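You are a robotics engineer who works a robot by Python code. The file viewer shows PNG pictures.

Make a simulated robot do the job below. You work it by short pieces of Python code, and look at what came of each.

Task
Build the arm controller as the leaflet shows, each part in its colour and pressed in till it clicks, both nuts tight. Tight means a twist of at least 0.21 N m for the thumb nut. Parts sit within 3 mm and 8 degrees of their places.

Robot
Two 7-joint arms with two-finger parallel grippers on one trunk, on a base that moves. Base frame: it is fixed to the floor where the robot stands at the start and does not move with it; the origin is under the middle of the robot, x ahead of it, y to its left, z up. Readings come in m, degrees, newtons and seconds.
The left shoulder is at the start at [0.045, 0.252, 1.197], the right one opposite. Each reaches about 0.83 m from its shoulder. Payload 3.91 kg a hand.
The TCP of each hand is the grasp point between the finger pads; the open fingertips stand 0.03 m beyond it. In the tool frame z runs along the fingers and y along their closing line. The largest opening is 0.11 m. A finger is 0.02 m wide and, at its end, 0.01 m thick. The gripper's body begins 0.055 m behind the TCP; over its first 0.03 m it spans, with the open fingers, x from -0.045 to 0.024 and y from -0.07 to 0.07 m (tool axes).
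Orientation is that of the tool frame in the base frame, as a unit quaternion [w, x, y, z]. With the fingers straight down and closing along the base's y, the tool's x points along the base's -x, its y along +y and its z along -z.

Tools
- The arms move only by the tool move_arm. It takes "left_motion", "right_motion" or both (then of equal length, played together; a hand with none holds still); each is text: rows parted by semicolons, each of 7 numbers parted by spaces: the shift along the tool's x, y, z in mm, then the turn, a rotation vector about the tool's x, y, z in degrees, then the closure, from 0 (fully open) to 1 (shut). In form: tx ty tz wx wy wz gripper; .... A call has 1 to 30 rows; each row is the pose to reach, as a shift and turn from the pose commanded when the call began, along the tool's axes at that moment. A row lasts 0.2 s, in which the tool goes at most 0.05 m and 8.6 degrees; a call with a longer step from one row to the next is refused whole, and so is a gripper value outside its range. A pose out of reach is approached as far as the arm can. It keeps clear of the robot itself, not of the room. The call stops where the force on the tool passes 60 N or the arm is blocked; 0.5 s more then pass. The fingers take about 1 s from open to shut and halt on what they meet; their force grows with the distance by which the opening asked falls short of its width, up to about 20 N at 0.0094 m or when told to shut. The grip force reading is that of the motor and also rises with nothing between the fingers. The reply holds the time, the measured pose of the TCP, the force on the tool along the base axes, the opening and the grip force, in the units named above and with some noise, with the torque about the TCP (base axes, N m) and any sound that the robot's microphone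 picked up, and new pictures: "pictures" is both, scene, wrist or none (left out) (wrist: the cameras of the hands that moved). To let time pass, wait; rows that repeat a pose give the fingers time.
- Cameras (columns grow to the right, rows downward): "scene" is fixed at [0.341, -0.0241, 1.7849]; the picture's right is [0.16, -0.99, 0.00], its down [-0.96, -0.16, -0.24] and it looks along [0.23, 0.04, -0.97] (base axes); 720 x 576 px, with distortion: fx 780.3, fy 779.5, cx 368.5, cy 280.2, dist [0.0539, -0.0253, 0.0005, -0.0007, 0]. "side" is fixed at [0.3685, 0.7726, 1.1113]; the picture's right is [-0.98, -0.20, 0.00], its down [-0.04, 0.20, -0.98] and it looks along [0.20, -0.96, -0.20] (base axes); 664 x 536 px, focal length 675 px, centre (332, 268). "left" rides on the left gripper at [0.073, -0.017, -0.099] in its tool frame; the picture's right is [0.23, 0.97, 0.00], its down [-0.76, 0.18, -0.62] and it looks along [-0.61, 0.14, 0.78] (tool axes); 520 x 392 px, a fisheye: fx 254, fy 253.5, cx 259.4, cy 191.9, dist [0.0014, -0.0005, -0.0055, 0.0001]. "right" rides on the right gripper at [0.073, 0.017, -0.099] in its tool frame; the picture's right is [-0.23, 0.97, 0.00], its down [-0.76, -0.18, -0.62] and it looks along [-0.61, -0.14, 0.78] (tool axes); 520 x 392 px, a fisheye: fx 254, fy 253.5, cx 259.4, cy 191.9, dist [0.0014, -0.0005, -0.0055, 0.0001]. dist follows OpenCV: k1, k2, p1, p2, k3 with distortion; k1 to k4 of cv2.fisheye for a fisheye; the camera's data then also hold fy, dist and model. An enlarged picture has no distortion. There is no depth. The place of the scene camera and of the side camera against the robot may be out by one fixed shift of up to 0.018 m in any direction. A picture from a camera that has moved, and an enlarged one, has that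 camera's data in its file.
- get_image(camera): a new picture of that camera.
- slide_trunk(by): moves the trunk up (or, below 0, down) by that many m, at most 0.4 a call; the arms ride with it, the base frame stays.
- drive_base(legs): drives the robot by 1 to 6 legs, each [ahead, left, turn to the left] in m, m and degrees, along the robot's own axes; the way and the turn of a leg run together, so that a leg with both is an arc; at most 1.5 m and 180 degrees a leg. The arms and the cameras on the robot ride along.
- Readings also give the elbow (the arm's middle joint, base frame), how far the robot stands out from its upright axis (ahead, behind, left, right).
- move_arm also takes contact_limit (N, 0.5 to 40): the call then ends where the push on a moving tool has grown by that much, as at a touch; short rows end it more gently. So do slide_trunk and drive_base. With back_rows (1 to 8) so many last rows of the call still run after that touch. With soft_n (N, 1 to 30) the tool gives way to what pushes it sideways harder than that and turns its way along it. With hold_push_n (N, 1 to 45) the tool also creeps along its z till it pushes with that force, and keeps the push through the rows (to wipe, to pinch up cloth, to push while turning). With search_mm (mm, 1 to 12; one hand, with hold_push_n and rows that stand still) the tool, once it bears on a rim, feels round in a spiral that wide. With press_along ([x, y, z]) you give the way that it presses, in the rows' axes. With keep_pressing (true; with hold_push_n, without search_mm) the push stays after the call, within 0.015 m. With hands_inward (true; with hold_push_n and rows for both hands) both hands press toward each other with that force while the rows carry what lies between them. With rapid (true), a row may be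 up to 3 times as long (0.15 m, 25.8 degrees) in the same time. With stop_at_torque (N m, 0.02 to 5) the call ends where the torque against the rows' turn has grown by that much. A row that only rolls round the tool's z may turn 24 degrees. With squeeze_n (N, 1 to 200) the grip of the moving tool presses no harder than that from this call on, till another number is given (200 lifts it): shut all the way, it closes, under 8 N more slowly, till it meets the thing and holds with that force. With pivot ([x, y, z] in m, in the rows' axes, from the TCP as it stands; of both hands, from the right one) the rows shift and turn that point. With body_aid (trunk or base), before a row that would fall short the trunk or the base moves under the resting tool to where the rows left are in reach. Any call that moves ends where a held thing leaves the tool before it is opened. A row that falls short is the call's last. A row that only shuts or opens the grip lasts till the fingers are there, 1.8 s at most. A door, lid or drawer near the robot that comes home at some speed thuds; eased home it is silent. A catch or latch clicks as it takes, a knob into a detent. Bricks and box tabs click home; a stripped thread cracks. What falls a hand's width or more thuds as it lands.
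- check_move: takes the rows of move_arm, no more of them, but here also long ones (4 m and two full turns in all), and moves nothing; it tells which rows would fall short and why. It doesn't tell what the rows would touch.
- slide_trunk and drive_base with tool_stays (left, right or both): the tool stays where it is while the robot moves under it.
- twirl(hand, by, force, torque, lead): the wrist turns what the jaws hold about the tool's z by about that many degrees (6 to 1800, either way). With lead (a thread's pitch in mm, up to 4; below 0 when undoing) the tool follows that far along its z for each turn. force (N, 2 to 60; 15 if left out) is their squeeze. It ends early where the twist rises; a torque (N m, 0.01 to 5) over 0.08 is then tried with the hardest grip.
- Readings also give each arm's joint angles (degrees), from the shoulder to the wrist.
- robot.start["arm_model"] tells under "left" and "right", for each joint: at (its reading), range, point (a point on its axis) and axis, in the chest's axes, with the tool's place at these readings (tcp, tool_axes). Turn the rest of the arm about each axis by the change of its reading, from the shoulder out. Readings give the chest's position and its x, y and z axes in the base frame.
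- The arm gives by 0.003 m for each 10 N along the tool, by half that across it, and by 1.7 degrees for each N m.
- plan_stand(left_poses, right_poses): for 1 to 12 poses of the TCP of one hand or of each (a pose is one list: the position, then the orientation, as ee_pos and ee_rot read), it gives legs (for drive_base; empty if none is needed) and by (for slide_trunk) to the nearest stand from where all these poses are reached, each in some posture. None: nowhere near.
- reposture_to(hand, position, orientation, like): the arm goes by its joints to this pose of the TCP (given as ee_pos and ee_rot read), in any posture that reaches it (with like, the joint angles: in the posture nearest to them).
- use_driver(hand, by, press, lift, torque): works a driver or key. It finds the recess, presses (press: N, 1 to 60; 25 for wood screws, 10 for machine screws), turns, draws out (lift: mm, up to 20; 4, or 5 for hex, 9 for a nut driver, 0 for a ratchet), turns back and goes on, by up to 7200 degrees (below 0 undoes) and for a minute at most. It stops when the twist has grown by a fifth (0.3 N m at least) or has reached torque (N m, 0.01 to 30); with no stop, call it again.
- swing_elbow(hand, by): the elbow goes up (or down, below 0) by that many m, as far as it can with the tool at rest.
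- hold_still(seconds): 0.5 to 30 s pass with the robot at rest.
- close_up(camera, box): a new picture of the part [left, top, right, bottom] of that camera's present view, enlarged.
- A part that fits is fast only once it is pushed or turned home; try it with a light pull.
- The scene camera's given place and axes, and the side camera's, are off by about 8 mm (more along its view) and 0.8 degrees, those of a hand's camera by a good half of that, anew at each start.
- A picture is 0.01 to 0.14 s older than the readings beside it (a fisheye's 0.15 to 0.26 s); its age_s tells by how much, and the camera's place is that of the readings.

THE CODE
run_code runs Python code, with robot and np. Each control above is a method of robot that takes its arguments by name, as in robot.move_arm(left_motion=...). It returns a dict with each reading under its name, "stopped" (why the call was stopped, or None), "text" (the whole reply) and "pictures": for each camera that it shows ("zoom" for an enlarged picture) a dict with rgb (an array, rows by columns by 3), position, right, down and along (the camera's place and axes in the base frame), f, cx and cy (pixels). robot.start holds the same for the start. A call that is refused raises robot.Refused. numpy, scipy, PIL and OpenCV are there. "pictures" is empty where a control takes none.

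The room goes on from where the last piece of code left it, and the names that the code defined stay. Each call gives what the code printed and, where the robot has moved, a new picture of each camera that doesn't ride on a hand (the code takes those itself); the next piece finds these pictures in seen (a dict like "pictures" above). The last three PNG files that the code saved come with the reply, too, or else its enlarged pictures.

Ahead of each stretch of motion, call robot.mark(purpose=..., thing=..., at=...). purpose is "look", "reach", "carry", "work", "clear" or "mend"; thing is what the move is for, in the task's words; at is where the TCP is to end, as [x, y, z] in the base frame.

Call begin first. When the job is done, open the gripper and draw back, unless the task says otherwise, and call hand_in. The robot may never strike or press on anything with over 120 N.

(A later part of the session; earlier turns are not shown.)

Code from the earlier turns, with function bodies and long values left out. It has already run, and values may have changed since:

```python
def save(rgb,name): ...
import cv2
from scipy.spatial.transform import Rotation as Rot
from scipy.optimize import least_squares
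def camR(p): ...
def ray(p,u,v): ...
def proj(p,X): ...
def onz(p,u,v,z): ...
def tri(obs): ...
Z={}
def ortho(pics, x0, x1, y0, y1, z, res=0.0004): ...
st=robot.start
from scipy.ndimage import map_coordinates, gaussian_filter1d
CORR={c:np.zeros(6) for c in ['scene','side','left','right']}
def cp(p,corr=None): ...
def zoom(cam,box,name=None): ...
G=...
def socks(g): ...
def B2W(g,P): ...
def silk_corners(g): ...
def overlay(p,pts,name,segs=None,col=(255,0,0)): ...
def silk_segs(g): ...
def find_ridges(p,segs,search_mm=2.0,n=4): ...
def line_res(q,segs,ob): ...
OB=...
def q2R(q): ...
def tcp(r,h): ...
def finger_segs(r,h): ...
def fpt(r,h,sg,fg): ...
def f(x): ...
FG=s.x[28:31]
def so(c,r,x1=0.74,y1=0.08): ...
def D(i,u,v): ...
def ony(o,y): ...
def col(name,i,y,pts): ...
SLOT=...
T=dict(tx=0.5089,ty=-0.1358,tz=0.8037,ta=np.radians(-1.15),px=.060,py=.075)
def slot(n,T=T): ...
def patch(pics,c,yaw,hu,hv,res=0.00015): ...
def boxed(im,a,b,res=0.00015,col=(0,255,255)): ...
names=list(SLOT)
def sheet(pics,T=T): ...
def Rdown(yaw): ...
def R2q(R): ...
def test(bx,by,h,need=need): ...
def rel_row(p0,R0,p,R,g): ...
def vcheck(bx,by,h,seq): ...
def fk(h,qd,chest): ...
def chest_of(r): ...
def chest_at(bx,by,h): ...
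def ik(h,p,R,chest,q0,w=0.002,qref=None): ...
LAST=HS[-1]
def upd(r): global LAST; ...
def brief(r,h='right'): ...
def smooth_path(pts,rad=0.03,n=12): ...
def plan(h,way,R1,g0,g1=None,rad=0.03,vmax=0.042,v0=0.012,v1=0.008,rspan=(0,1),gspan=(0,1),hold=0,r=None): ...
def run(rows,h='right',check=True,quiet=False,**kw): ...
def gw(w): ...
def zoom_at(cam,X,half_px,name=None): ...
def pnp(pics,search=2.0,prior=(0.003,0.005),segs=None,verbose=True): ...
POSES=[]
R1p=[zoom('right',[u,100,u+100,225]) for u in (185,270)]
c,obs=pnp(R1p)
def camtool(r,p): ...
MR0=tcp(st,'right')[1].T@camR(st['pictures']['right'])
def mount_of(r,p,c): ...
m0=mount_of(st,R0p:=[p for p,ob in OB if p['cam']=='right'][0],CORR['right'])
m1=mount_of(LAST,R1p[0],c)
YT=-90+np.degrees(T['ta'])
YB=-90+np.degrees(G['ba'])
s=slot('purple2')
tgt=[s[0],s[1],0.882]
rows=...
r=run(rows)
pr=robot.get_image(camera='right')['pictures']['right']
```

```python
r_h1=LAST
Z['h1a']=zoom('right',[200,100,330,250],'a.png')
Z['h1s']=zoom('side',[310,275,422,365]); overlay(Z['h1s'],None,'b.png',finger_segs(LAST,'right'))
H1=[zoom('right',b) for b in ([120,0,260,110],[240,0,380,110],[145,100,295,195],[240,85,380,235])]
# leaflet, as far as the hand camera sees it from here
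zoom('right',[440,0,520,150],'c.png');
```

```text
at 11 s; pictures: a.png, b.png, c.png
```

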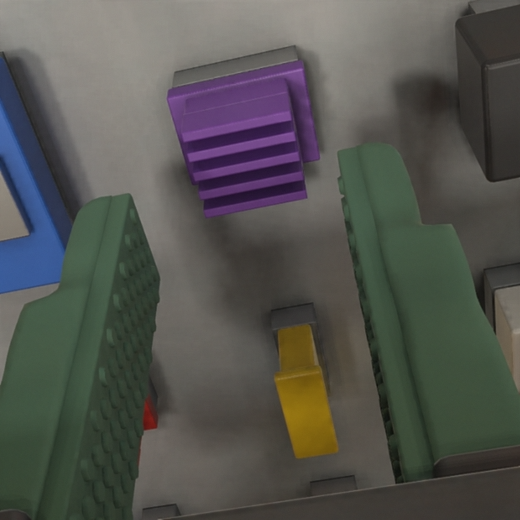

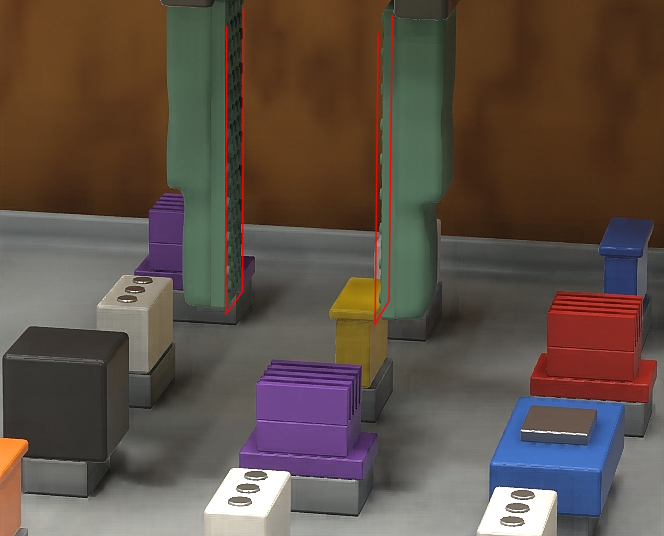

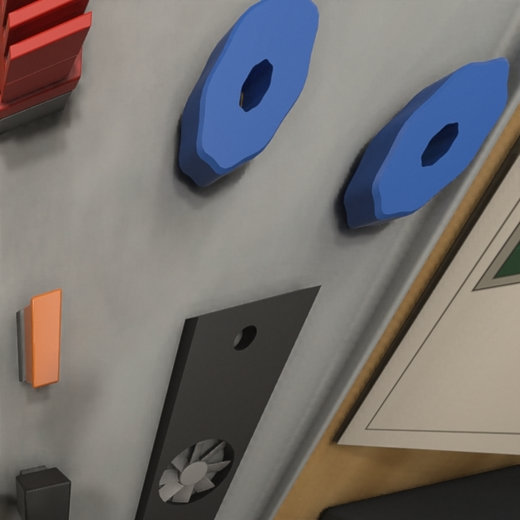

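```python
from scipy.spatial import ConvexHull
BOX={'H':[(.0296,.0220,.009,.0133),(.0218,.0200,.0133,.0313)],'K':[(.0255,.0255,.0093,.0348)],'F':[(.0113,.0308,.0273,.0297)],'T':[(.0138,.0298,.0092,.0262)],'M':[(.0256,.0516,.0092,.0217)]}
def box_pts(c,yaw,b):
    a,bb,z0,z1=b; cs,sn=np.cos(yaw),np.sin(yaw)
    return np.array([[c[0]+cs*su*a/2-sn*sv*bb/2,c[1]+sn*su*a/2+cs*sv*bb/2,c[2]+z] for z in(z0,z1) for su,sv in((1,1),(1,-1),(-1,-1),(-1,1))])
EDG=[(0,1),(1,2),(2,3),(3,0),(4,5),(5,6),(6,7),(7,4),(0,4),(1,5),(2,6),(3,7)]
def slot0(n): s=slot(n); s[2]=T['tz']; return s
def sil_segs(q,n,c=None,yaw=None):
    k=SLOT[n][0]; c=slot0(n) if c is None else c; yaw=T['ta'] if yaw is None else yaw
    V=np.vstack([box_pts(c,yaw,b) for b in BOX[k]])
    if ((V-q['position'])@q['along']).min()<0.03: return []
    uv=proj(q,V); H=ConvexHull(uv).vertices; out=[]
    for i,j in zip(H,np.roll(H,-1)):
        if i//8==j//8 and ((i%8,j%8) in EDG or (j%8,i%8) in EDG):
            if k=='F' and max(i,j)<4: continue
            if k=='F' and min(i,j)<4: continue
            if k=='T' and max(i,j)<4: continue
            if k=='K' and max(i,j)<4: continue
            out.append((V[i],V[j],uv.mean(0)))
    return out
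def score_img(p,n):
    im=np.asarray(p['rgb']).astype(float)+6; R_,G_,B_=[np.log(im[...,i]) for i in range(3)]
    if n.startswith(('purple','red')): return ((R_+B_)/2-G_)*1.5 if n.startswith('purple') else R_-G_
    if n.startswith(('yellow','orange')): return R_-B_
    if n in('module','bluefuse'): return B_-R_
    return -(R_+G_+B_)/3 if n.startswith('black') else (R_+G_+B_)/3*1.5
def find_sil(p,q,n,search_mm,c=None,yaw=None):
    S=None; h,w=p['rgb'].shape[:2]; out=[]; rgb=np.asarray(p['rgb']).astype(float)
    for a,b,cen in sil_segs(q,n,c,yaw):
        A,B=proj(q,np.array([a,b])); L=np.linalg.norm(B-A)
        if L<14: continue
        t=(B-A)/L; nr=np.array([t[1],-t[0]]); nr*=np.sign((A-cen)@nr)
        ppm=q['f']/((a-q['position'])@q['along'])/1000; sp=search_mm*ppm+3; off=np.arange(-sp,sp,0.25)
        for s in np.linspace(.2,.8,3 if L<60 else 5):
            P=(A+(B-A)*s)[None,None]+off[:,None,None]*nr+np.linspace(-3,3,5)[None,:,None]*t
            if P[...,0].min()<1 or P[...,1].min()<1 or P[...,0].max()>w-2 or P[...,1].max()>h-2: continue
            if S is None: S=score_img(p,n)
            I=map_coordinates(S,[P[...,1].ravel(),P[...,0].ravel()],order=1).reshape(len(off),5).mean(1)
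            g=-gaussian_filter1d(I,5,order=1)*4; j=np.argmax(g)
            if g[j]<0.035 or j<4 or j>len(g)-5: continue
            e=P[j,2]; o=P[min(j+16,len(off)-1),2]; i_=P[max(j-16,0),2]; co=rgb[int(o[1]),int(o[0])]; ci=rgb[int(i_[1]),int(i_[0])]
            if any(c_[1]>c_[0]*1.15 and c_[1]>c_[2]*1.1 for c_ in(co,ci)): continue   # a finger
            out.append((a,b,e))
    return out
def hand_cam(p,P,R,M):
    q=dict(p); q['position']=P+R@M[0]; q['right'],q['down'],q['along']=(R@M[1]).T; return q
def seg_res(q,ob):
    if not len(ob): return np.zeros(0)
    A=proj(q,np.array([o[0] for o in ob]));B=proj(q,np.array([o[1] for o in ob]));e=np.array([o[2] for o in ob])-A; d=B-A; d/=np.linalg.norm(d,axis=1)[:,None]
    return e[:,0]*d[:,1]-e[:,1]*d[:,0]
def draw(p,q,segs=(),pts=(),name=None,col=(0,255,255)):
    im=np.ascontiguousarray(np.asarray(p['rgb']).astype(np.uint8)).copy(); I=lambda v:tuple(int(round(t*16)) for t in v)
    for s in segs:
        X=np.array([s[0],s[1]])
        if ((X-q['position'])@q['along']).min()<0.02: continue
        uv=proj(q,X)
        if np.abs(uv).max()<4000: cv2.line(im,I(uv[0]),I(uv[1]),col,1,cv2.LINE_AA,4)
    for e in pts: cv2.circle(im,I(e),24,(255,0,0),-1,cv2.LINE_AA,4)
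    if name: save(im,name)
    return im
MOUNT=(m0[0],m0[1]@Rot.from_rotvec(Rot.from_matrix(m0[1].T@m1[1]).as_rotvec()*.6).as_matrix())
INTRAY=list(names)
def fit_tray(pics,r,M=None,x0=None,searches=(3,1.5,.8),sr=0.003):
    M=M or MOUNT; P,R,w=tcp(r,'right'); x=np.zeros(6) if x0 is None else x0.copy()
    pose=lambda x:(P+x[:3],Rot.from_rotvec(x[3:]).as_matrix()@R)
    for sm in searches:
        obs=[(p,[o for n in INTRAY for o in find_sil(p,hand_cam(p,*pose(x),M),n,sm)]) for p in pics]
        f=lambda x:np.concatenate([seg_res(hand_cam(p,*pose(x),M),ob)/1.0 for p,ob in obs]+[x/np.repeat([.004,sr],3)])
        s=least_squares(f,x,x_scale=0.01,loss='cauchy'); x=s.x
    print('tray fit n',sum(len(o[1]) for o in obs),'med',np.median(np.abs(s.fun)).round(2),'true-read mm',(x[:3]*1000).round(2),'deg',np.degrees(x[3:]).round(2))
    return x,pose(x),obs
x,po,obs=fit_tray(H1,r_h1)
ims=[draw(p,hand_cam(p,*po,MOUNT),[o[:2] for o in ob],[o[2] for o in ob]) for p,ob in obs]
save(np.vstack([np.hstack(ims[:2]),np.hstack(ims[2:])]),'a.png')
P,R,w=tcp(r_h1,'right'); rr={'right_ee_pos':P,'right_ee_rot':r_h1['right_ee_rot'],'right_width':w+2*FG[2]}
Z['h1f1']=zoom('right',[195,145,260,215]); Z['h1f2']=zoom('right',[270,130,335,200])
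save(np.hstack([draw(Z[k],hand_cam(Z[k],P,R,MOUNT),finger_segs(rr,'right')) for k in('h1f1','h1f2')]),'b.png')
```

```text
tray fit n 159 med 0.59 true-read mm [-0.41 -0.86  2.75] deg [-0.04 -0.05  0.1 ]
at 11 s; pictures: a.png, b.png
```

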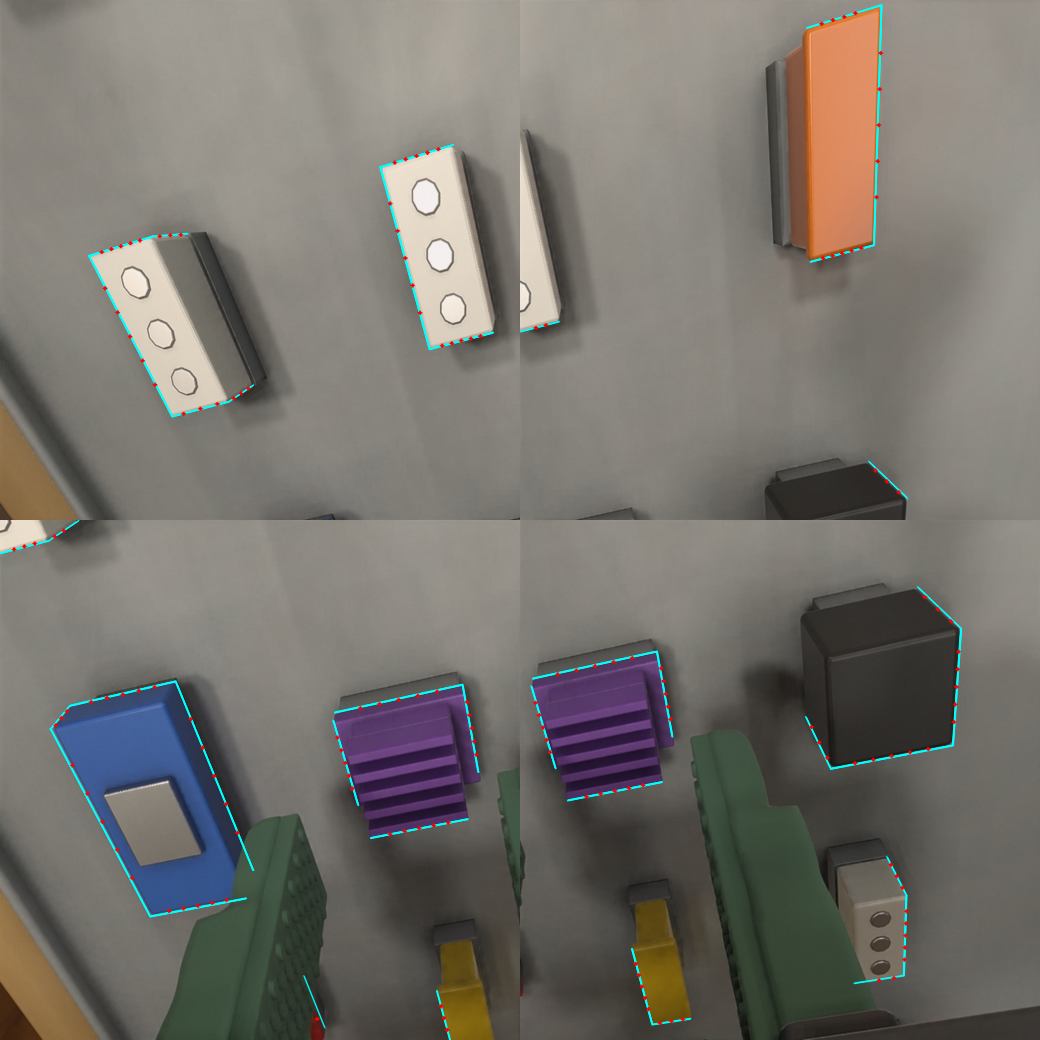

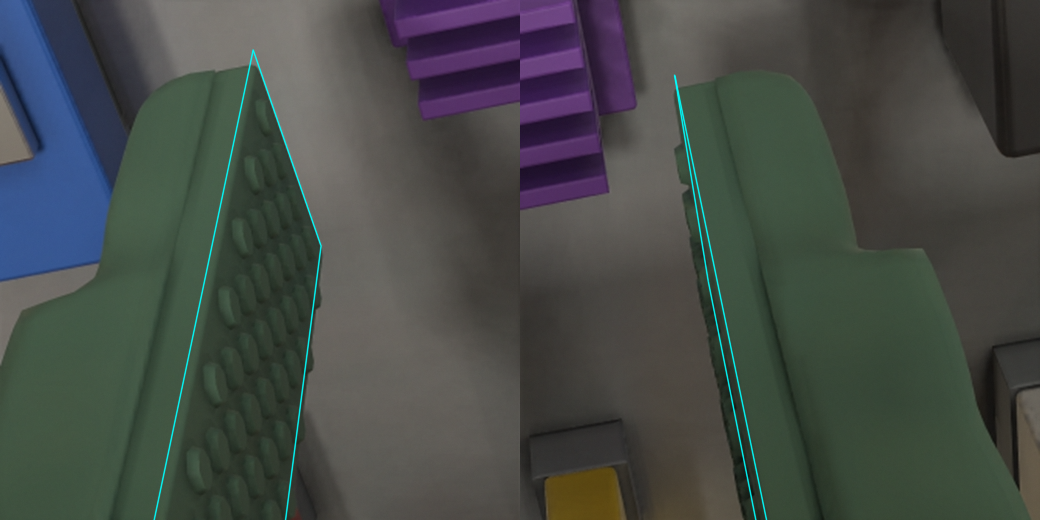

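```python
def finger_pts(P,R,w):
    S=[]
    for s in(1,-1):
        c=P+np.array([[.01,s*(w/2+.001),-.04],[.01,s*(w/2+.001),.03],[-.01,s*(w/2+.001),.03],[-.01,s*(w/2+.001),-.04]])@R.T
        S+=[(c[0],c[1]),(c[1],c[2]),(c[2],c[3])]
    return S
Z['h1s2']=zoom('side',[325,295,405,359])
ims=[]
for d in (0,0.0015):
    M=(MOUNT[0]+np.array([.585,.12,-1])*d,MOUNT[1]); x,po,_=fit_tray(H1,r_h1,M)
    ims.append(cv2.resize(draw(Z['h1s2'],cp(Z['h1s2']),finger_pts(*po,r_h1['right_width']))[150:350,120:520],None,fx=2.5,fy=2.5,interpolation=cv2.INTER_CUBIC))
save(np.vstack(ims),'a.png'); print(Z['h1s2']['f'])
```

```text
tray fit n 159 med 0.59 true-read mm [-0.41 -0.86  2.75] deg [-0.04 -0.05  0.1 ]
tray fit n 159 med 0.56 true-read mm [-0.61 -1.75  1.25] deg [-0.04 -0.05  0.1 ]
5602.2
at 11 s; pictures: a.png
```

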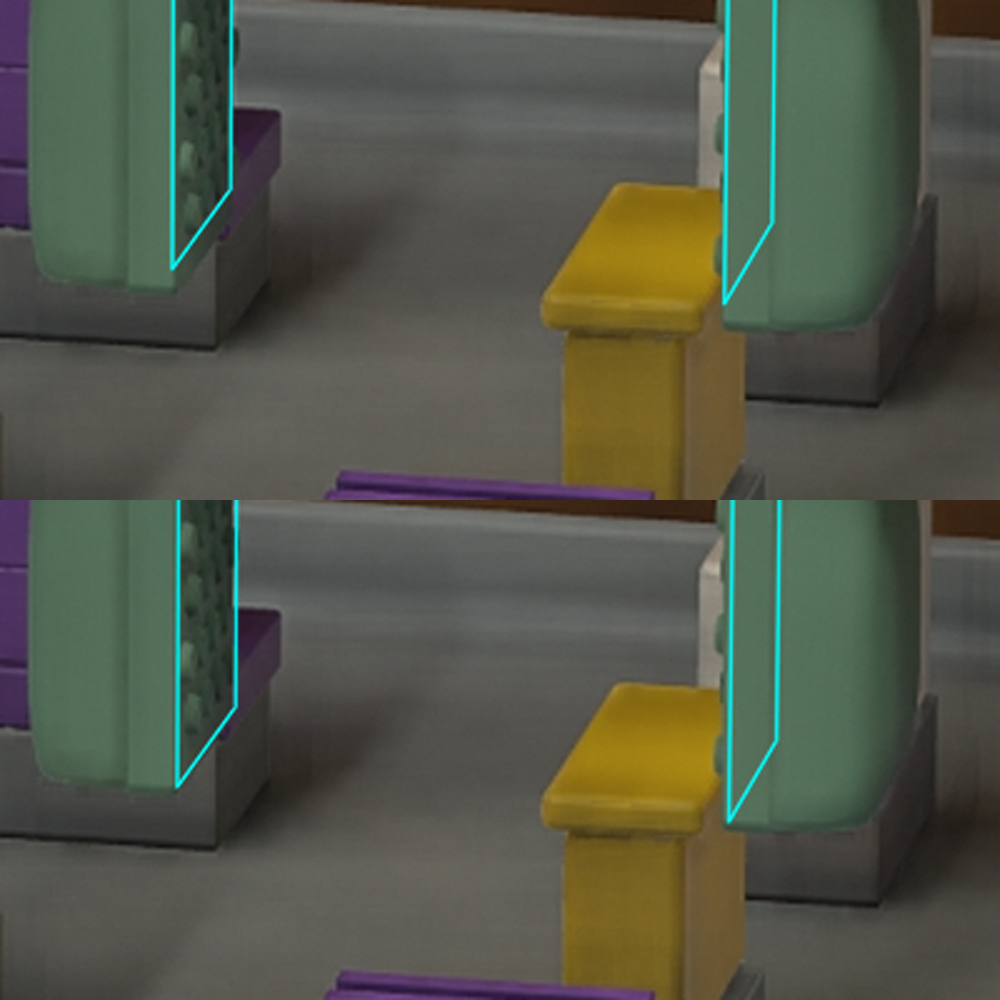

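```python
MOUNT=(MOUNT[0]+np.array([.585,.12,-1])*0.002,MOUNT[1]); print(MOUNT[0])
x,po,_=fit_tray(H1,r_h1)
def fake(P,R,w=0): return {'right_ee_pos':P,'right_ee_rot':R2q(R),'right_width':w}
GRIPZ={'H':.0153,'K':.016,'F':.016,'T':.0135,'M':.0115}   # fingertips over the tray floor
def grasp(n,po,g0):
    s=slot0(n); des=[s[0],s[1],T['tz']+GRIPZ[SLOT[n][0]]+0.03]
    mid=[s[0],s[1],po[0][2]-0.008]
    rows=plan('right',[mid,des],Rdown(YT),g0,rad=0.005,vmax=0.015,v0=0.008,v1=0.005,rspan=(0,.5),r=fake(*po))
    rows+=[rel_row(*po,des,Rdown(YT),1.0)]*2
    return run(rows)
r=grasp('purple2',po,gw(0.036)); r_g1=r
TB=([120,0,260,110],[240,0,380,110],[110,90,260,230],[270,70,420,230])
Gp=[zoom('right',b) for b in TB]
INTRAY.remove('purple2')
x,pg,obs=fit_tray(Gp,r)
hz=zoom('right',[215,130,315,230])
q=hand_cam(hz,*pg,MOUNT); 
def box_segs(n,c,yaw): 
    out=[]
    for b in BOX[SLOT[n][0]]:
        V=box_pts(c,yaw,b); out+=[(V[i],V[j]) for i,j in EDG]
    return out
draw(hz,q,box_segs('purple2',slot0('purple2'),T['ta']),name='a.png'); print('part in tool',pg[1].T@(slot0('purple2')-pg[0])*1000)
zoom_at('side',slot('purple2')-[0,0,.01],50,'b.png');
```

```text
[ 0.0786  0.0166 -0.1038]
tray fit n 159 med 0.55 true-read mm [-0.67 -2.04  0.75] deg [-0.04 -0.04  0.1 ]
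t=12.5 pos=[ 0.5097 -0.1343  0.8479] yaw=-91.21 tilt=[-0.24  0.08] w=0.0214 gf=19.8 F=[-0.4, -0.1, 0.1] Fm=[-0.52, -0.56, -0.31] M=[-0.02, 0.03, 0.03] stop=None ["right joints allow a turn about the tool's z of: [220.0, -120.0]"]
tray fit n 105 med 0.57 true-read mm [ 0.07 -0.07 -1.59] deg [-0.45 -0.04  0.1 ]
part in tool [-1.1752 -0.6914 42.6216]
at 13 s; pictures: scene, side, a.png, b.png
```

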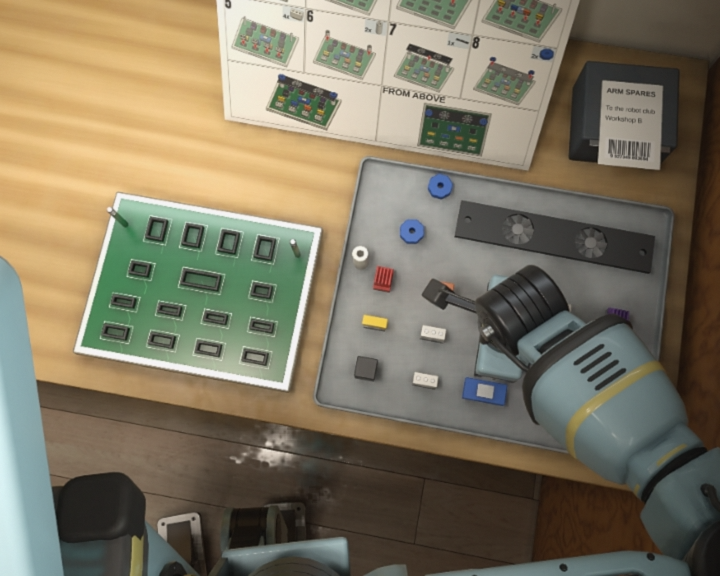

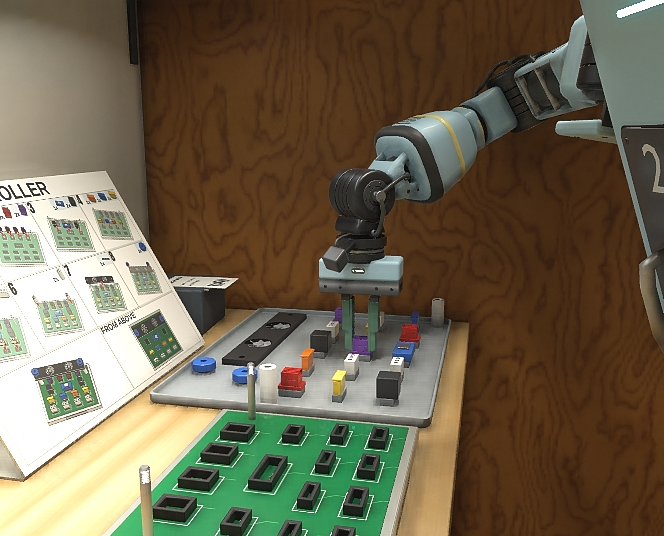

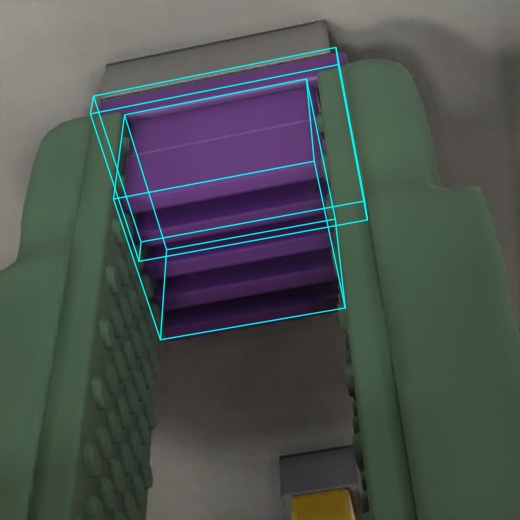

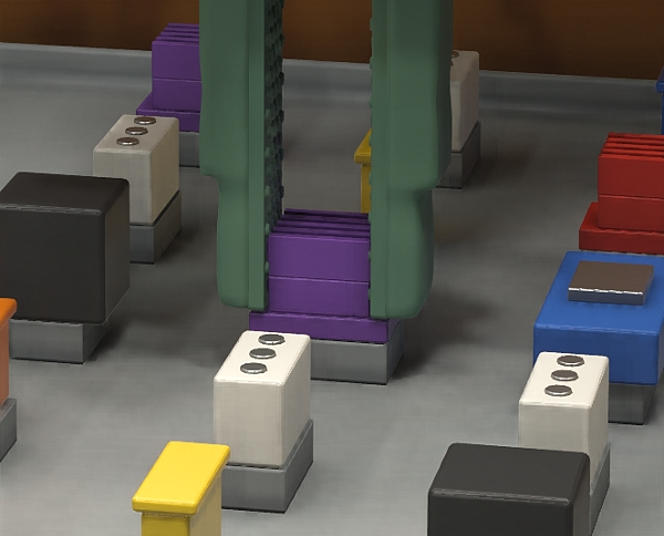

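```python
print(camtool(r_g1,Gp[0]),Gp[0]['position'],Gp[0]['age_s'])
r=upd(robot.hold_still(seconds=0.5)); brief(r)
Gp2=[zoom('right',b) for b in TB]; print(camtool(r,Gp2[0]),Gp2[0]['position'])
x,pg2,obs=fit_tray(Gp2,r); print(pg2[0],pg[0],po[0])
ims=[draw(p,hand_cam(p,*pg2,MOUNT),[o[:2] for o in ob],[o[2] for o in ob]) for p,ob in obs]
save(np.vstack([np.hstack(ims[:2]),np.hstack(ims[2:])]),'a.png')
print('fk',fk('right',r['right_joint angles'],chest_of(r))[0],fk('right',r_h1['right_joint angles'],chest_of(r_h1))[0])
print('cam given',Gp2[0]['position']-H1[0]['position'],'read',np.array(r['right_ee_pos'])-r_h1['right_ee_pos'],'cam fit',hand_cam(Gp2[0],*pg2,MOUNT)['position']-hand_cam(Gp2[0],*po,MOUNT)['position'])
```

```text
(array([  75.8231,   16.9728, -100.2695]), array([-0.0563, -0.0962, -0.1602])) [ 0.5287 -0.059   0.9482] 0.229
t=13.0 pos=[ 0.5097 -0.1343  0.8479] yaw=-91.21 tilt=[-0.24  0.08] w=0.0214 gf=20.4 F=[-1.3, -0.8, 0.7] Fm=[-0.86, -0.1, -0.03] M=[-0.01, 0.02, -0.02] stop=None []
(array([  75.9231,   16.9706, -100.2693]), array([-0.0499, -0.0939, -0.1679])) [ 0.5287 -0.0589  0.9482]
tray fit n 105 med 0.59 true-read mm [ 0.07 -0.01 -1.62] deg [-0.47 -0.04  0.1 ]
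[ 0.5098 -0.1343  0.8463] [ 0.5098 -0.1344  0.8463] [ 0.5083 -0.1359  0.8825]
fk [ 0.5093 -0.1346  0.8486] [ 0.5084 -0.1354  0.8832]
cam given [ 0.0016  0.001  -0.0337] read [ 0.0007 -0.0004 -0.0338] cam fit [ 0.0018  0.002  -0.0365]
at 13 s; pictures: scene, side, a.png
```

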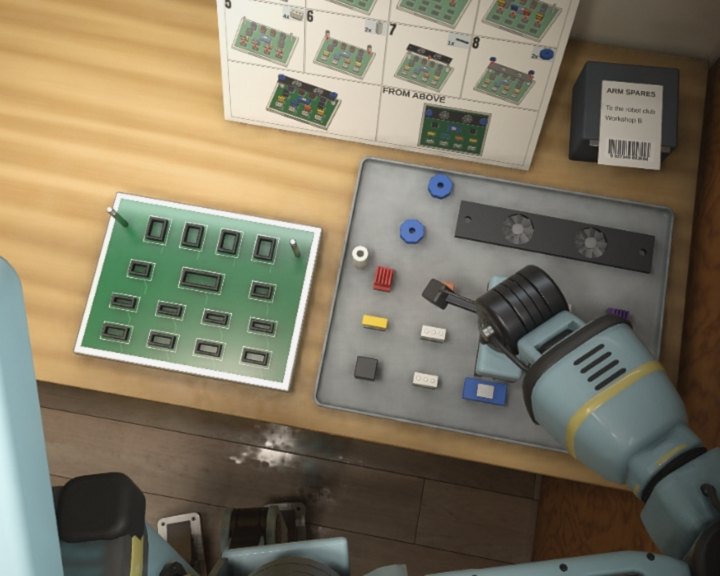

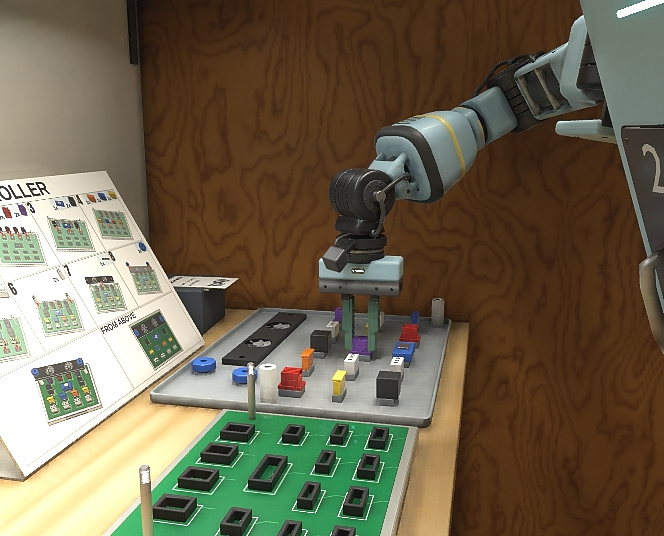

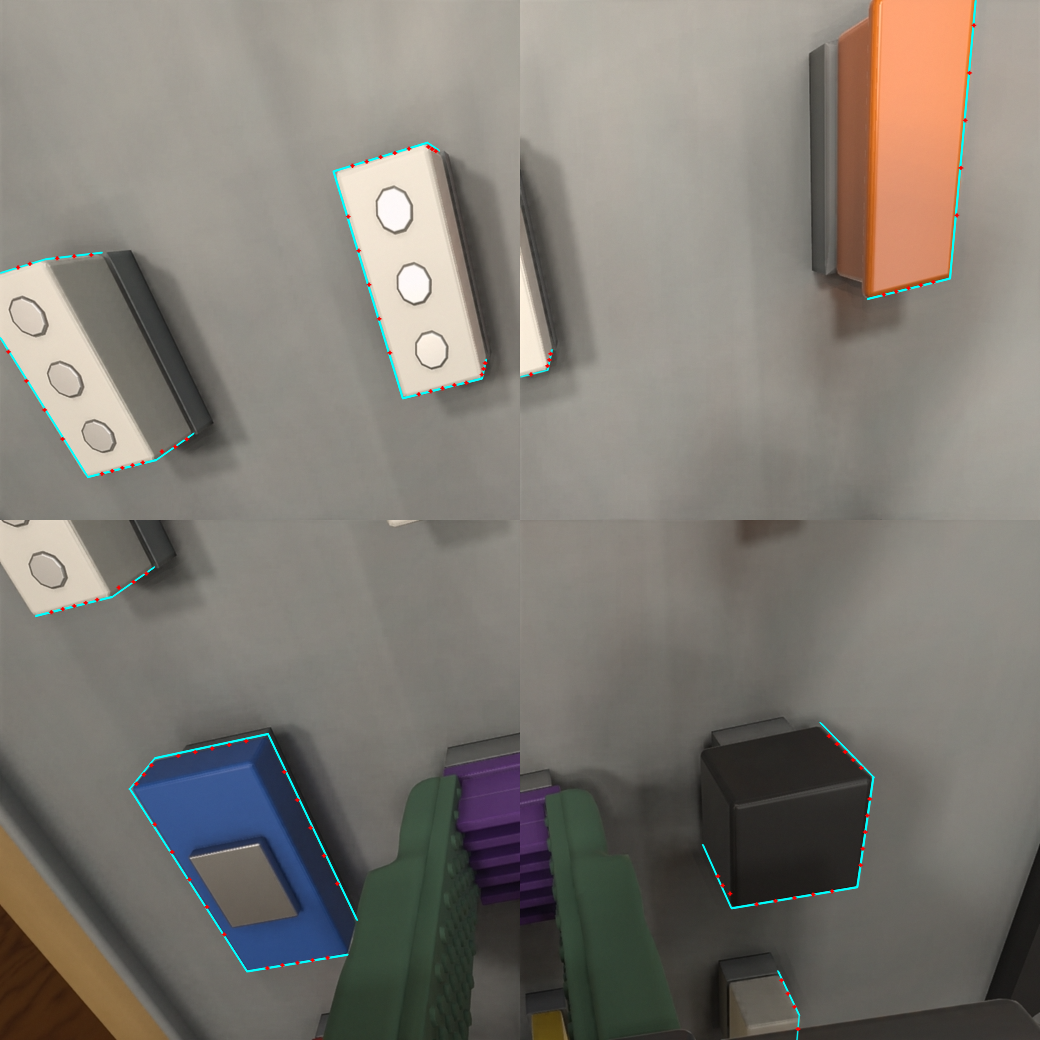

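```python
MOUNT0=(MOUNT[0]-np.array([.585,.12,-1])*0.002,MOUNT[1])
def corr_of(p,P,R,M):
    q=hand_cam(p,P,R,M); Rg=camR(p); return np.r_[Rg.T@(q['position']-p['position'])*1000,np.degrees(Rot.from_matrix(Rg.T@camR(q)).as_rotvec())]
sz=zoom_at('side',slot('purple2')-[0,0,.012],40)
ims=[]
for d in (0,0.001,0.002):
    M=(MOUNT0[0]+np.array([.585,.12,-1])*d,MOUNT0[1]); x,pp,_=fit_tray(Gp2,r,M,sr=0.0015)
    ims.append(cv2.resize(draw(sz,cp(sz),finger_pts(*pp,r['right_width']))[200:380,130:500],None,fx=2.5,fy=2.5,interpolation=cv2.INTER_CUBIC))
    print(corr_of(Gp2[0],*pp,M), 'part in tool',pp[1].T@(slot0('purple2')-pp[0])*1000)
save(np.vstack(ims),'a.png')
```

```text
tray fit n 105 med 0.62 true-read mm [0.35 1.16 0.37] deg [-0.46 -0.02  0.1 ]
[-1.2099 -1.7867 -3.064  -0.4682  0.4724 -0.4201] part in tool [-2.3898 -0.9335 44.5864]
tray fit n 105 med 0.63 true-read mm [ 0.21  0.58 -0.62] deg [-0.47 -0.02  0.09]
[-1.2048 -1.8052 -3.0696 -0.4781  0.4688 -0.4184] part in tool [-1.7987 -0.8076 43.5935]
tray fit n 105 med 0.62 true-read mm [ 0.08 -0.01 -1.61] deg [-0.47 -0.02  0.09]
[-1.2107 -1.7975 -3.0736 -0.4752  0.471  -0.4194] part in tool [-1.2174 -0.6885 42.5973]
at 13 s; pictures: a.png
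```

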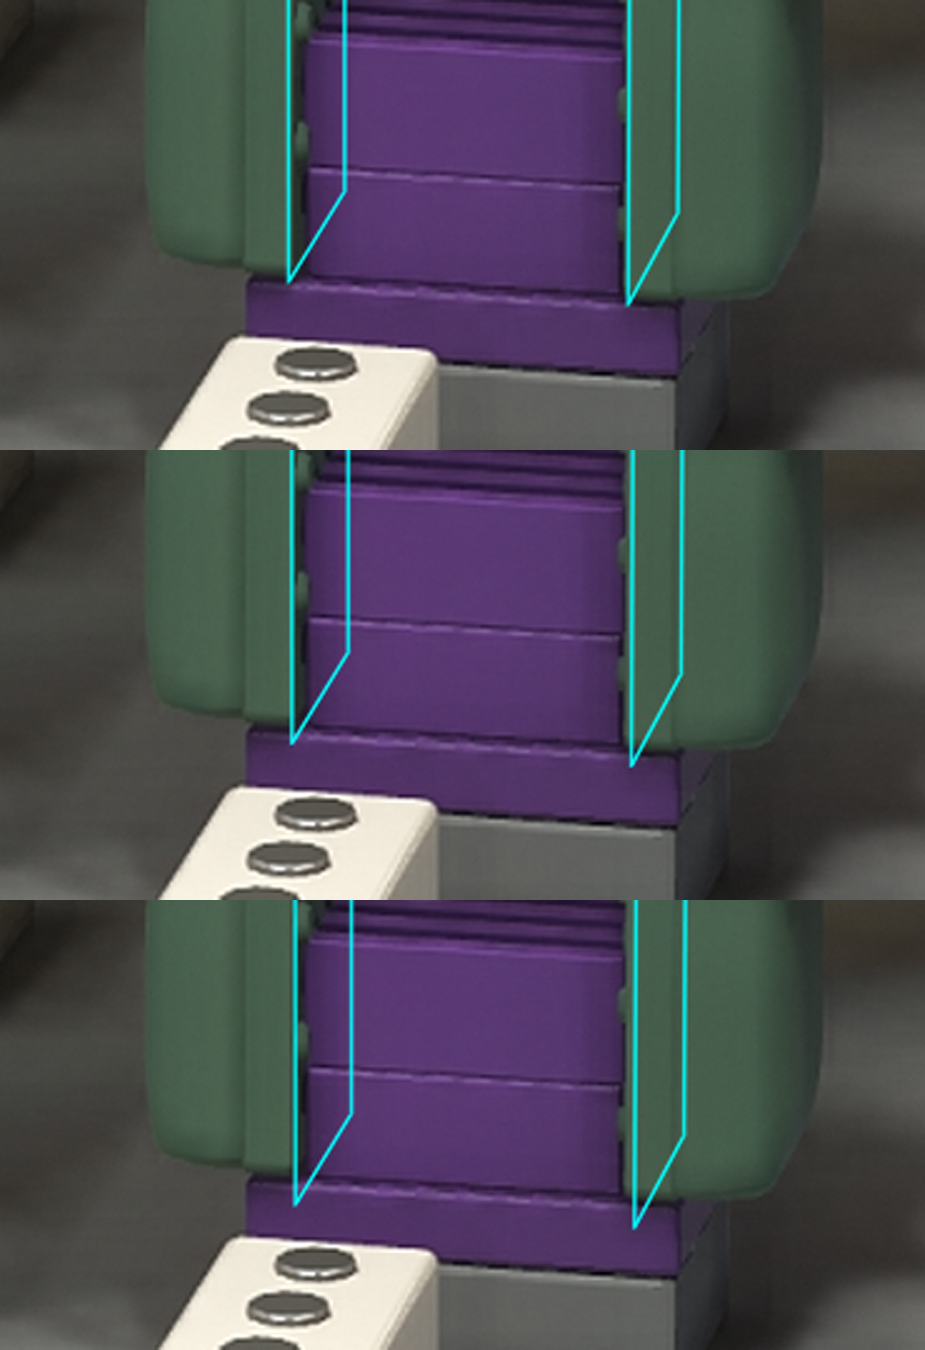

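```python
MOUNT=MOUNT0
x,pg,_=fit_tray(Gp2,r,sr=0.0015)
HELD=pg[1].T@(slot0('purple2')-pg[0]); HELD[1]=0; print(HELD)
SOCK=dict(zip(['purple_L','red_L','red_R','purple_R','black_L','module','black_R','yellow_L','blue','orange','yellow_R','white_1','white_2','white_3','white_4'],range(15)))
def sock(n): s=socks(G)[SOCK[n]]; return B2W(G,[s[0],s[1],0])[0]
def carry(sn,pg,held,zc,gap=0.006,via=None):
    Rb=Rdown(YB); des=sock(sn)+[0,0,.009+gap]-Rb@held; P=pg[0]
    robot.mark(purpose='carry',thing=THING,at=list(map(float,sock(sn)-Rb@held)))
    way=[[P[0],P[1],zc]]+(via or [])+[[des[0],des[1],zc],des]
    rows=plan('right',way,Rb,1.0,rad=[zc-P[2]-0.016]+[0.05]*len(via or [])+[0.025],vmax=0.04,v0=0.006,v1=0.006,rspan=(.3,.8),hold=2,r=fake(*pg))
    return run(rows)
THING='purple driver'
r=carry('purple_R',pg,HELD,0.945)
pr=robot.get_image(camera='right')['pictures']['right']; pr['cam']='right'; save(pr['rgb'],'a.png'); print(camtool(r,pr))
hz=zoom('right',[215,120,315,220],'b.png'); sz=zoom_at('side',sock('purple_R')+[0,0,.02],50,'c.png')
```

```text
tray fit n 105 med 0.62 true-read mm [0.35 1.16 0.37] deg [-0.46 -0.02  0.1 ]
[-0.0024  0.      0.0446]
t=16.4 pos=[0.5869 0.1714 0.8838] yaw=-91.13 tilt=[0.17 0.65] w=0.0214 gf=19.8 F=[0.9, 0.0, 0.6] Fm=[-0.05, -0.44, 0.08] M=[-0.03, 0.01, -0.01] stop=None ["right joints allow a turn about the tool's z of: [180.0, -160.0]"]
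(array([  75.7157,   18.2015, -100.5986]), array([-0.0435, -0.2987, -0.0698]))
at 16 s; pictures: scene, side, a.png, b.png, c.png
```

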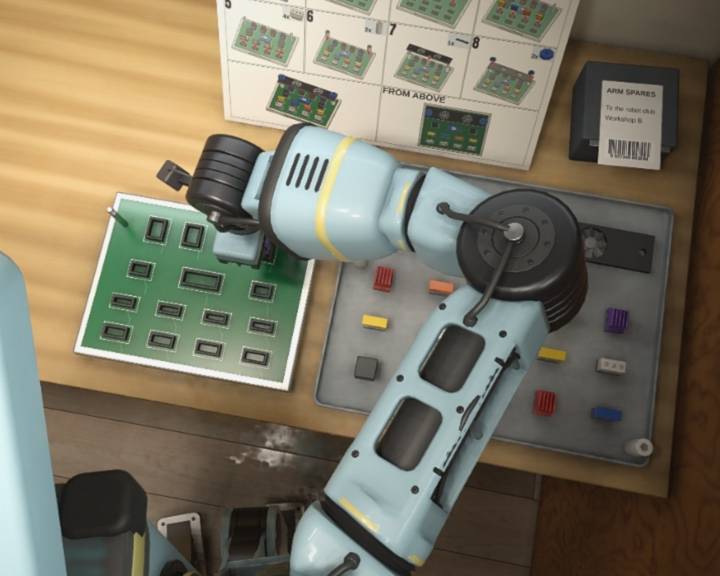

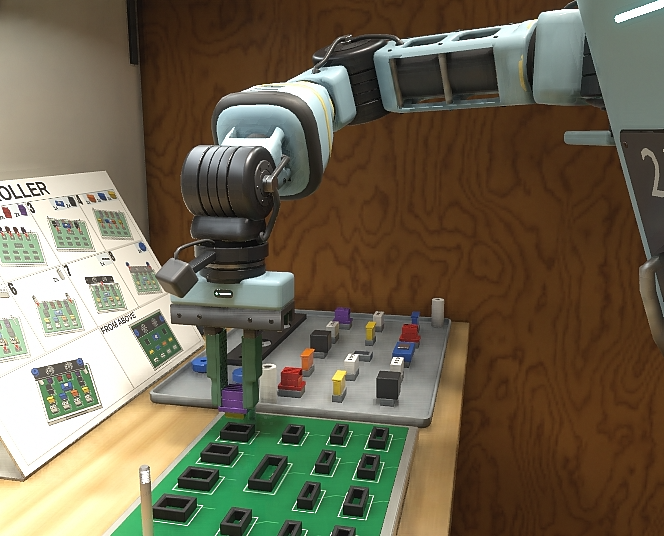

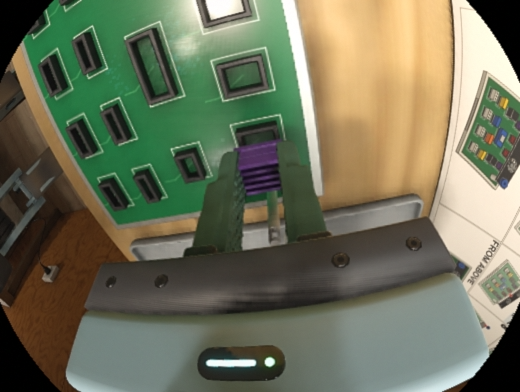

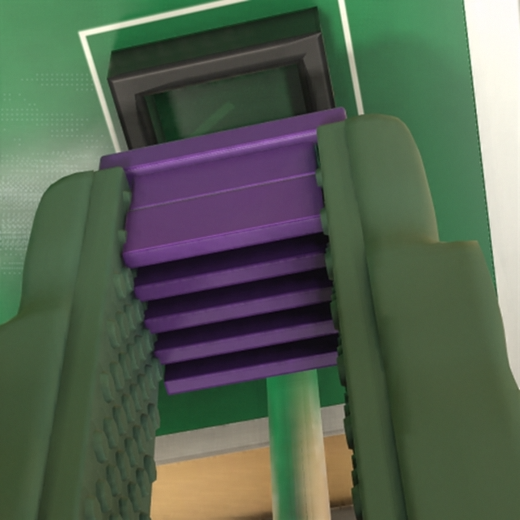

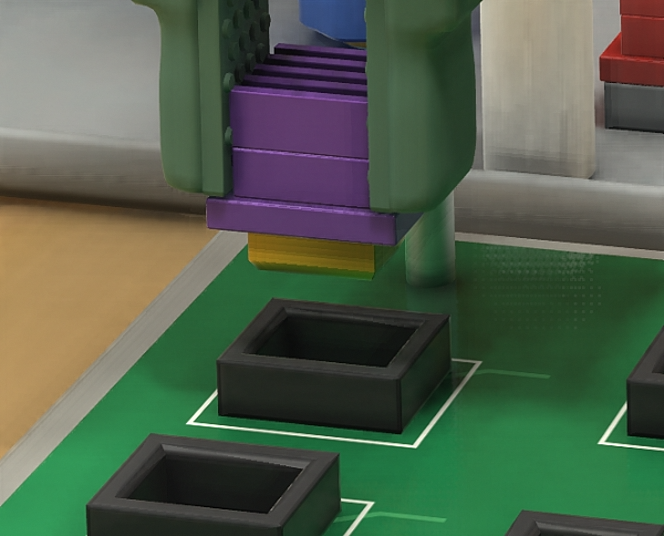

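```python
def find_ridges_q(p,q,segs,search_mm,n=4):
    c=CORR['right'].copy(); CORR['right']=np.zeros(6)
    try: return find_ridges(dict(q,cam='right'),segs,search_mm,n)
    finally: CORR['right']=c
def fit_board(pics,r,x0=None,searches=(3.5,1.5,.8),sr=0.004,M=None):
    M=M or MOUNT; P,R,w=tcp(r,'right'); x=np.zeros(6) if x0 is None else x0.copy(); sg=silk_segs(G)
    pose=lambda x:(P+x[:3],Rot.from_rotvec(x[3:]).as_matrix()@R)
    for sm in searches:
        obs=[(p,find_ridges_q(p,hand_cam(p,*pose(x),M),sg,sm)) for p in pics]; obs=[o for o in obs if len(o[1])]
        f=lambda x:np.concatenate([line_res(hand_cam(p,*pose(x),M),sg,ob)/0.7 for p,ob in obs]+[x/np.repeat([.004,sr],3)])
        s=least_squares(f,x,x_scale=0.01,loss='cauchy'); x=s.x
    print('board fit n',sum(len(o[1]) for o in obs),'med',np.median(np.abs(s.fun)).round(2),'true-read mm',(x[:3]*1000).round(2),'deg',np.degrees(x[3:]).round(2),'corr',corr_of(pics[0],*pose(x),M).round(2))
    return x,pose(x),obs
BB=([30,10,150,130],[110,0,230,120],[195,0,315,120],[70,100,190,220],[160,90,290,200])
Bp=[zoom('right',b) for b in BB]
x,pb,obs=fit_board(Bp,r); print(pb[0],np.degrees(pb[1][:2,2]))
def held_pose(pb,held):
    c=pb[0]+pb[1]@held; return c,np.arctan2(-pb[1][1,0],-pb[1][0,0])+np.pi/2
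c,yw=held_pose(pb,HELD); print('foot',c,'socket',sock('purple_R'),np.degrees(yw),np.degrees(G['ba']))
def tool_box_segs(k,pb,held):
    out=[]
    for b in BOX[k]:
        V=box_pts(np.zeros(3),0,b); V=pb[0]+(held+V@Rdown(-90))@pb[1].T
        out+=[(V[i],V[j]) for i,j in EDG]
    return out
a=draw(hz,hand_cam(hz,*pb,MOUNT),tool_box_segs('H',pb,HELD)+list(silk_segs(G)))
b=draw(sz,cp(sz),tool_box_segs('H',pb,HELD)+list(silk_segs(G))+finger_pts(*pb,r['right_width']))
save(cv2.resize(a,None,fx=1.7,fy=1.7,interpolation=cv2.INTER_CUBIC),'a.png'); save(cv2.resize(b,None,fx=1.7,fy=1.7,interpolation=cv2.INTER_CUBIC),'b.png')
```

```text
board fit n 206 med 0.21 true-read mm [-0.15  1.53 -0.46] deg [-0.08 -0.15 -0.03] corr [-2.91 -1.72 -2.25  0.13  0.45 -0.41]
[0.5868 0.1729 0.8833] [0.3143 0.5644]
foot [0.587  0.171  0.8387] socket [0.5859 0.171  0.8197] -1.1618400259148693 -1.060371693253044
at 16 s; pictures: a.png, b.png
```

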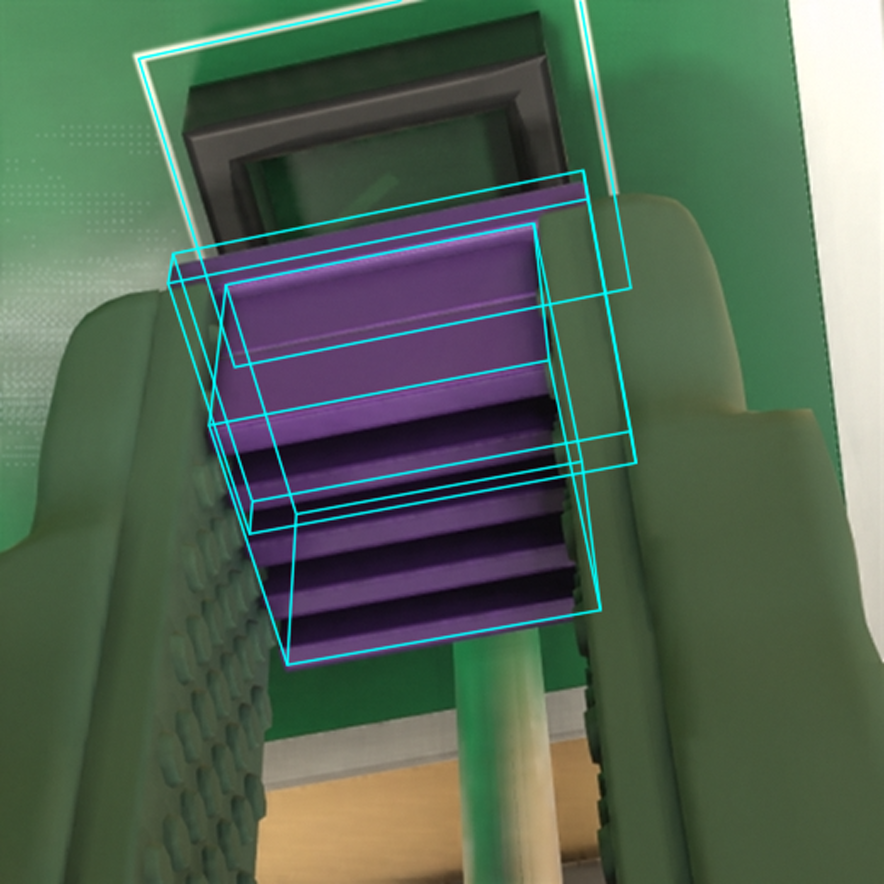

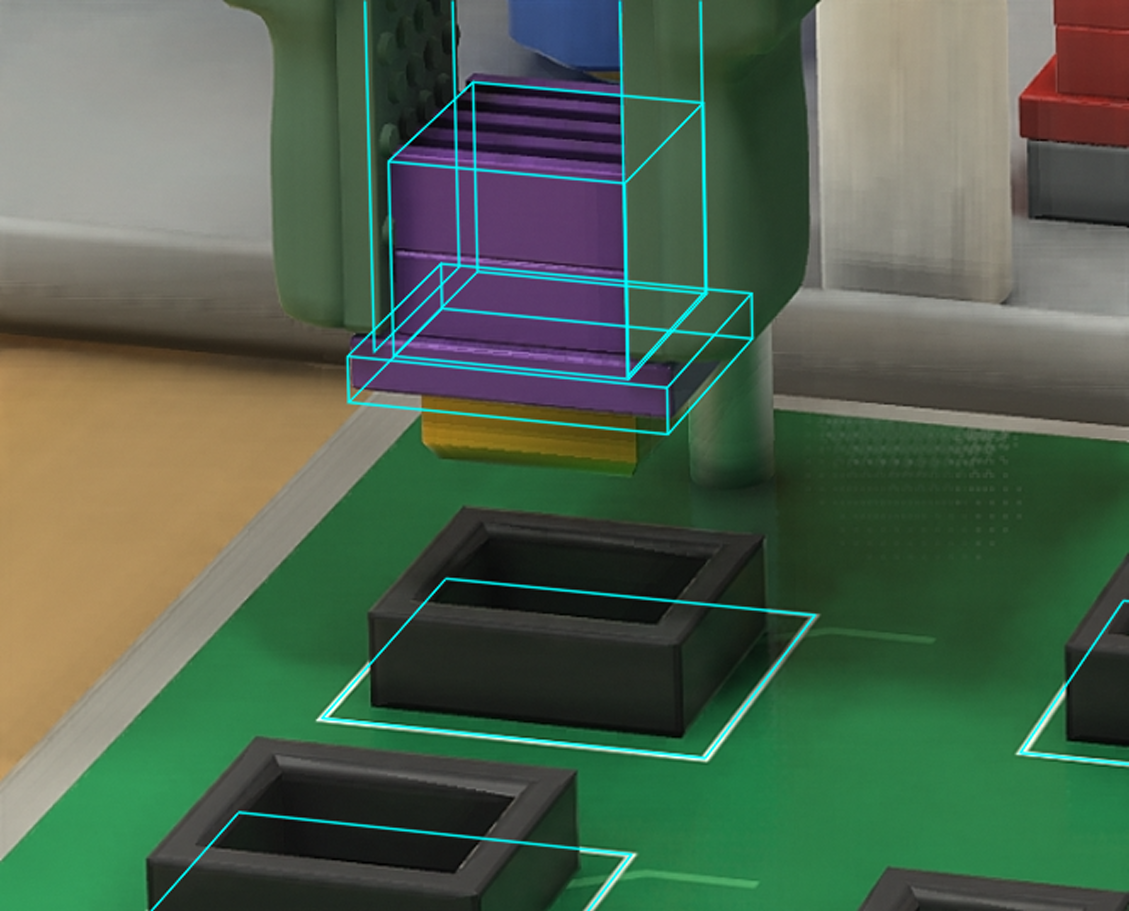

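```python
MOUNT=(MOUNT0[0]+np.array([.585,.12,-1])*-0.0013,MOUNT0[1])
x,pb,obs=fit_board(Bp,r)
c_true=np.array([0.5868,0.1713,0.8401]); HELD=pb[1].T@(c_true-pb[0]); print(HELD*1000)
def insert(sn,pb,held,limit,over=0.008,step=0.0016):
    Rb=Rdown(YB); seat=sock(sn)-Rb@held; z0=pb[0][2]-seat[2]
    zs=list(np.linspace(z0,0.0105,max(2,int(np.ceil((z0-0.0105)/0.004))+1))[1:])+list(np.arange(0.008,0.001,-0.0025))+list(np.arange(0.001,-over-1e-6,-step))
    rows=[rel_row(*pb,seat+[0,0,z],Rb,1.0) for z in zs]
    robot.mark(purpose='work',thing=THING,at=list(map(float,seat)))
    return run(rows,check=False,contact_limit=limit),seat
r,seat=insert('purple_R',pb,HELD,15)
print(r['text']); print('above seat',(np.array(r['right_ee_pos'])+x[:3]-seat)*1000)
sz=zoom_at('side',sock('purple_R')+[0,0,.02],50,'a.png')
```

```text
board fit n 206 med 0.21 true-read mm [0.02 2.27 0.85] deg [-0.08 -0.15 -0.03] corr [-2.9  -1.72 -2.24  0.13  0.45 -0.41]
[-2.8196 -0.3062 44.5254]
t=19.3 pos=[0.5858 0.1719 0.8652] yaw=-90.65 tilt=[-0.   -0.16] w=0.0214 gf=20.0 F=[-0.5, -1.6, 0.2] Fm=None M=[0.01, 0.02, 0.01] stop=stopped in row 12 (right hand): the force on the tool changed by as much as was asked; the commanded pose now lies on the row's line, as far along as the tool got ["right joints allow a turn about the tool's z of: [180.0, -160.0]", 'heard: snap', "stopped in row 12 (right hand): the force on the tool changed by as much as was asked; the commanded pose now lies on the row's line, as far along as the tool got"]
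clock: 19.3
left_ee_pos: [0.2327, 0.766, 1.0111]
left_ee_rot: [-0.001, -0.261, 0.965, 0.0]
left_wrist_force: [0.2, 0.9, 0.0]
left_moment: [0.01, -0.01, -0.03]
left_width: 0.1099
left_gripper_force: 0.0
left_joint angles: [89.3, 107.7, -72.2, 135.7, -87.1, 84.1, -136.1]
left_elbow: [-0.0713, 0.81, 1.2282]
right_ee_pos: [0.5858, 0.1719, 0.8652]
right_ee_rot: [0.001, 0.711, 0.703, -0.001]
right_wrist_force: [-0.5, -1.6, 0.2]
right_moment: [0.01, 0.02, 0.01]
right_width: 0.0214
right_gripper_force: 20.0
right_joint angles: [108.3, 42.5, -112.5, 107.4, -99.1, 68.0, -7.2]
right_elbow: [0.5171, -0.1, 1.174]
right joints allow a turn about the tool's z of: [180.0, -160.0]
trunk travel left (down, up): [-0.453, 0.061]
robot x, y, heading: [0.1001, 0.2576, 15.1]
stands out: [0.508, 0.28, 0.647, 0.531]
chest position: [0.1263, 0.2652, 1.2016]
chest axes: [[0.9059, 0.2456, -0.3451], [-0.2616, 0.9652, 0.0001], [0.3331, 0.0902, 0.9385]]
heard: snap
stopped in row 12 (right hand): the force on the tool changed by as much as was asked; the commanded pose now lies on the row's line, as far along as the tool got
above seat [-0.4454  0.3854  1.8387]
at 19 s; pictures: scene, side, a.png
```

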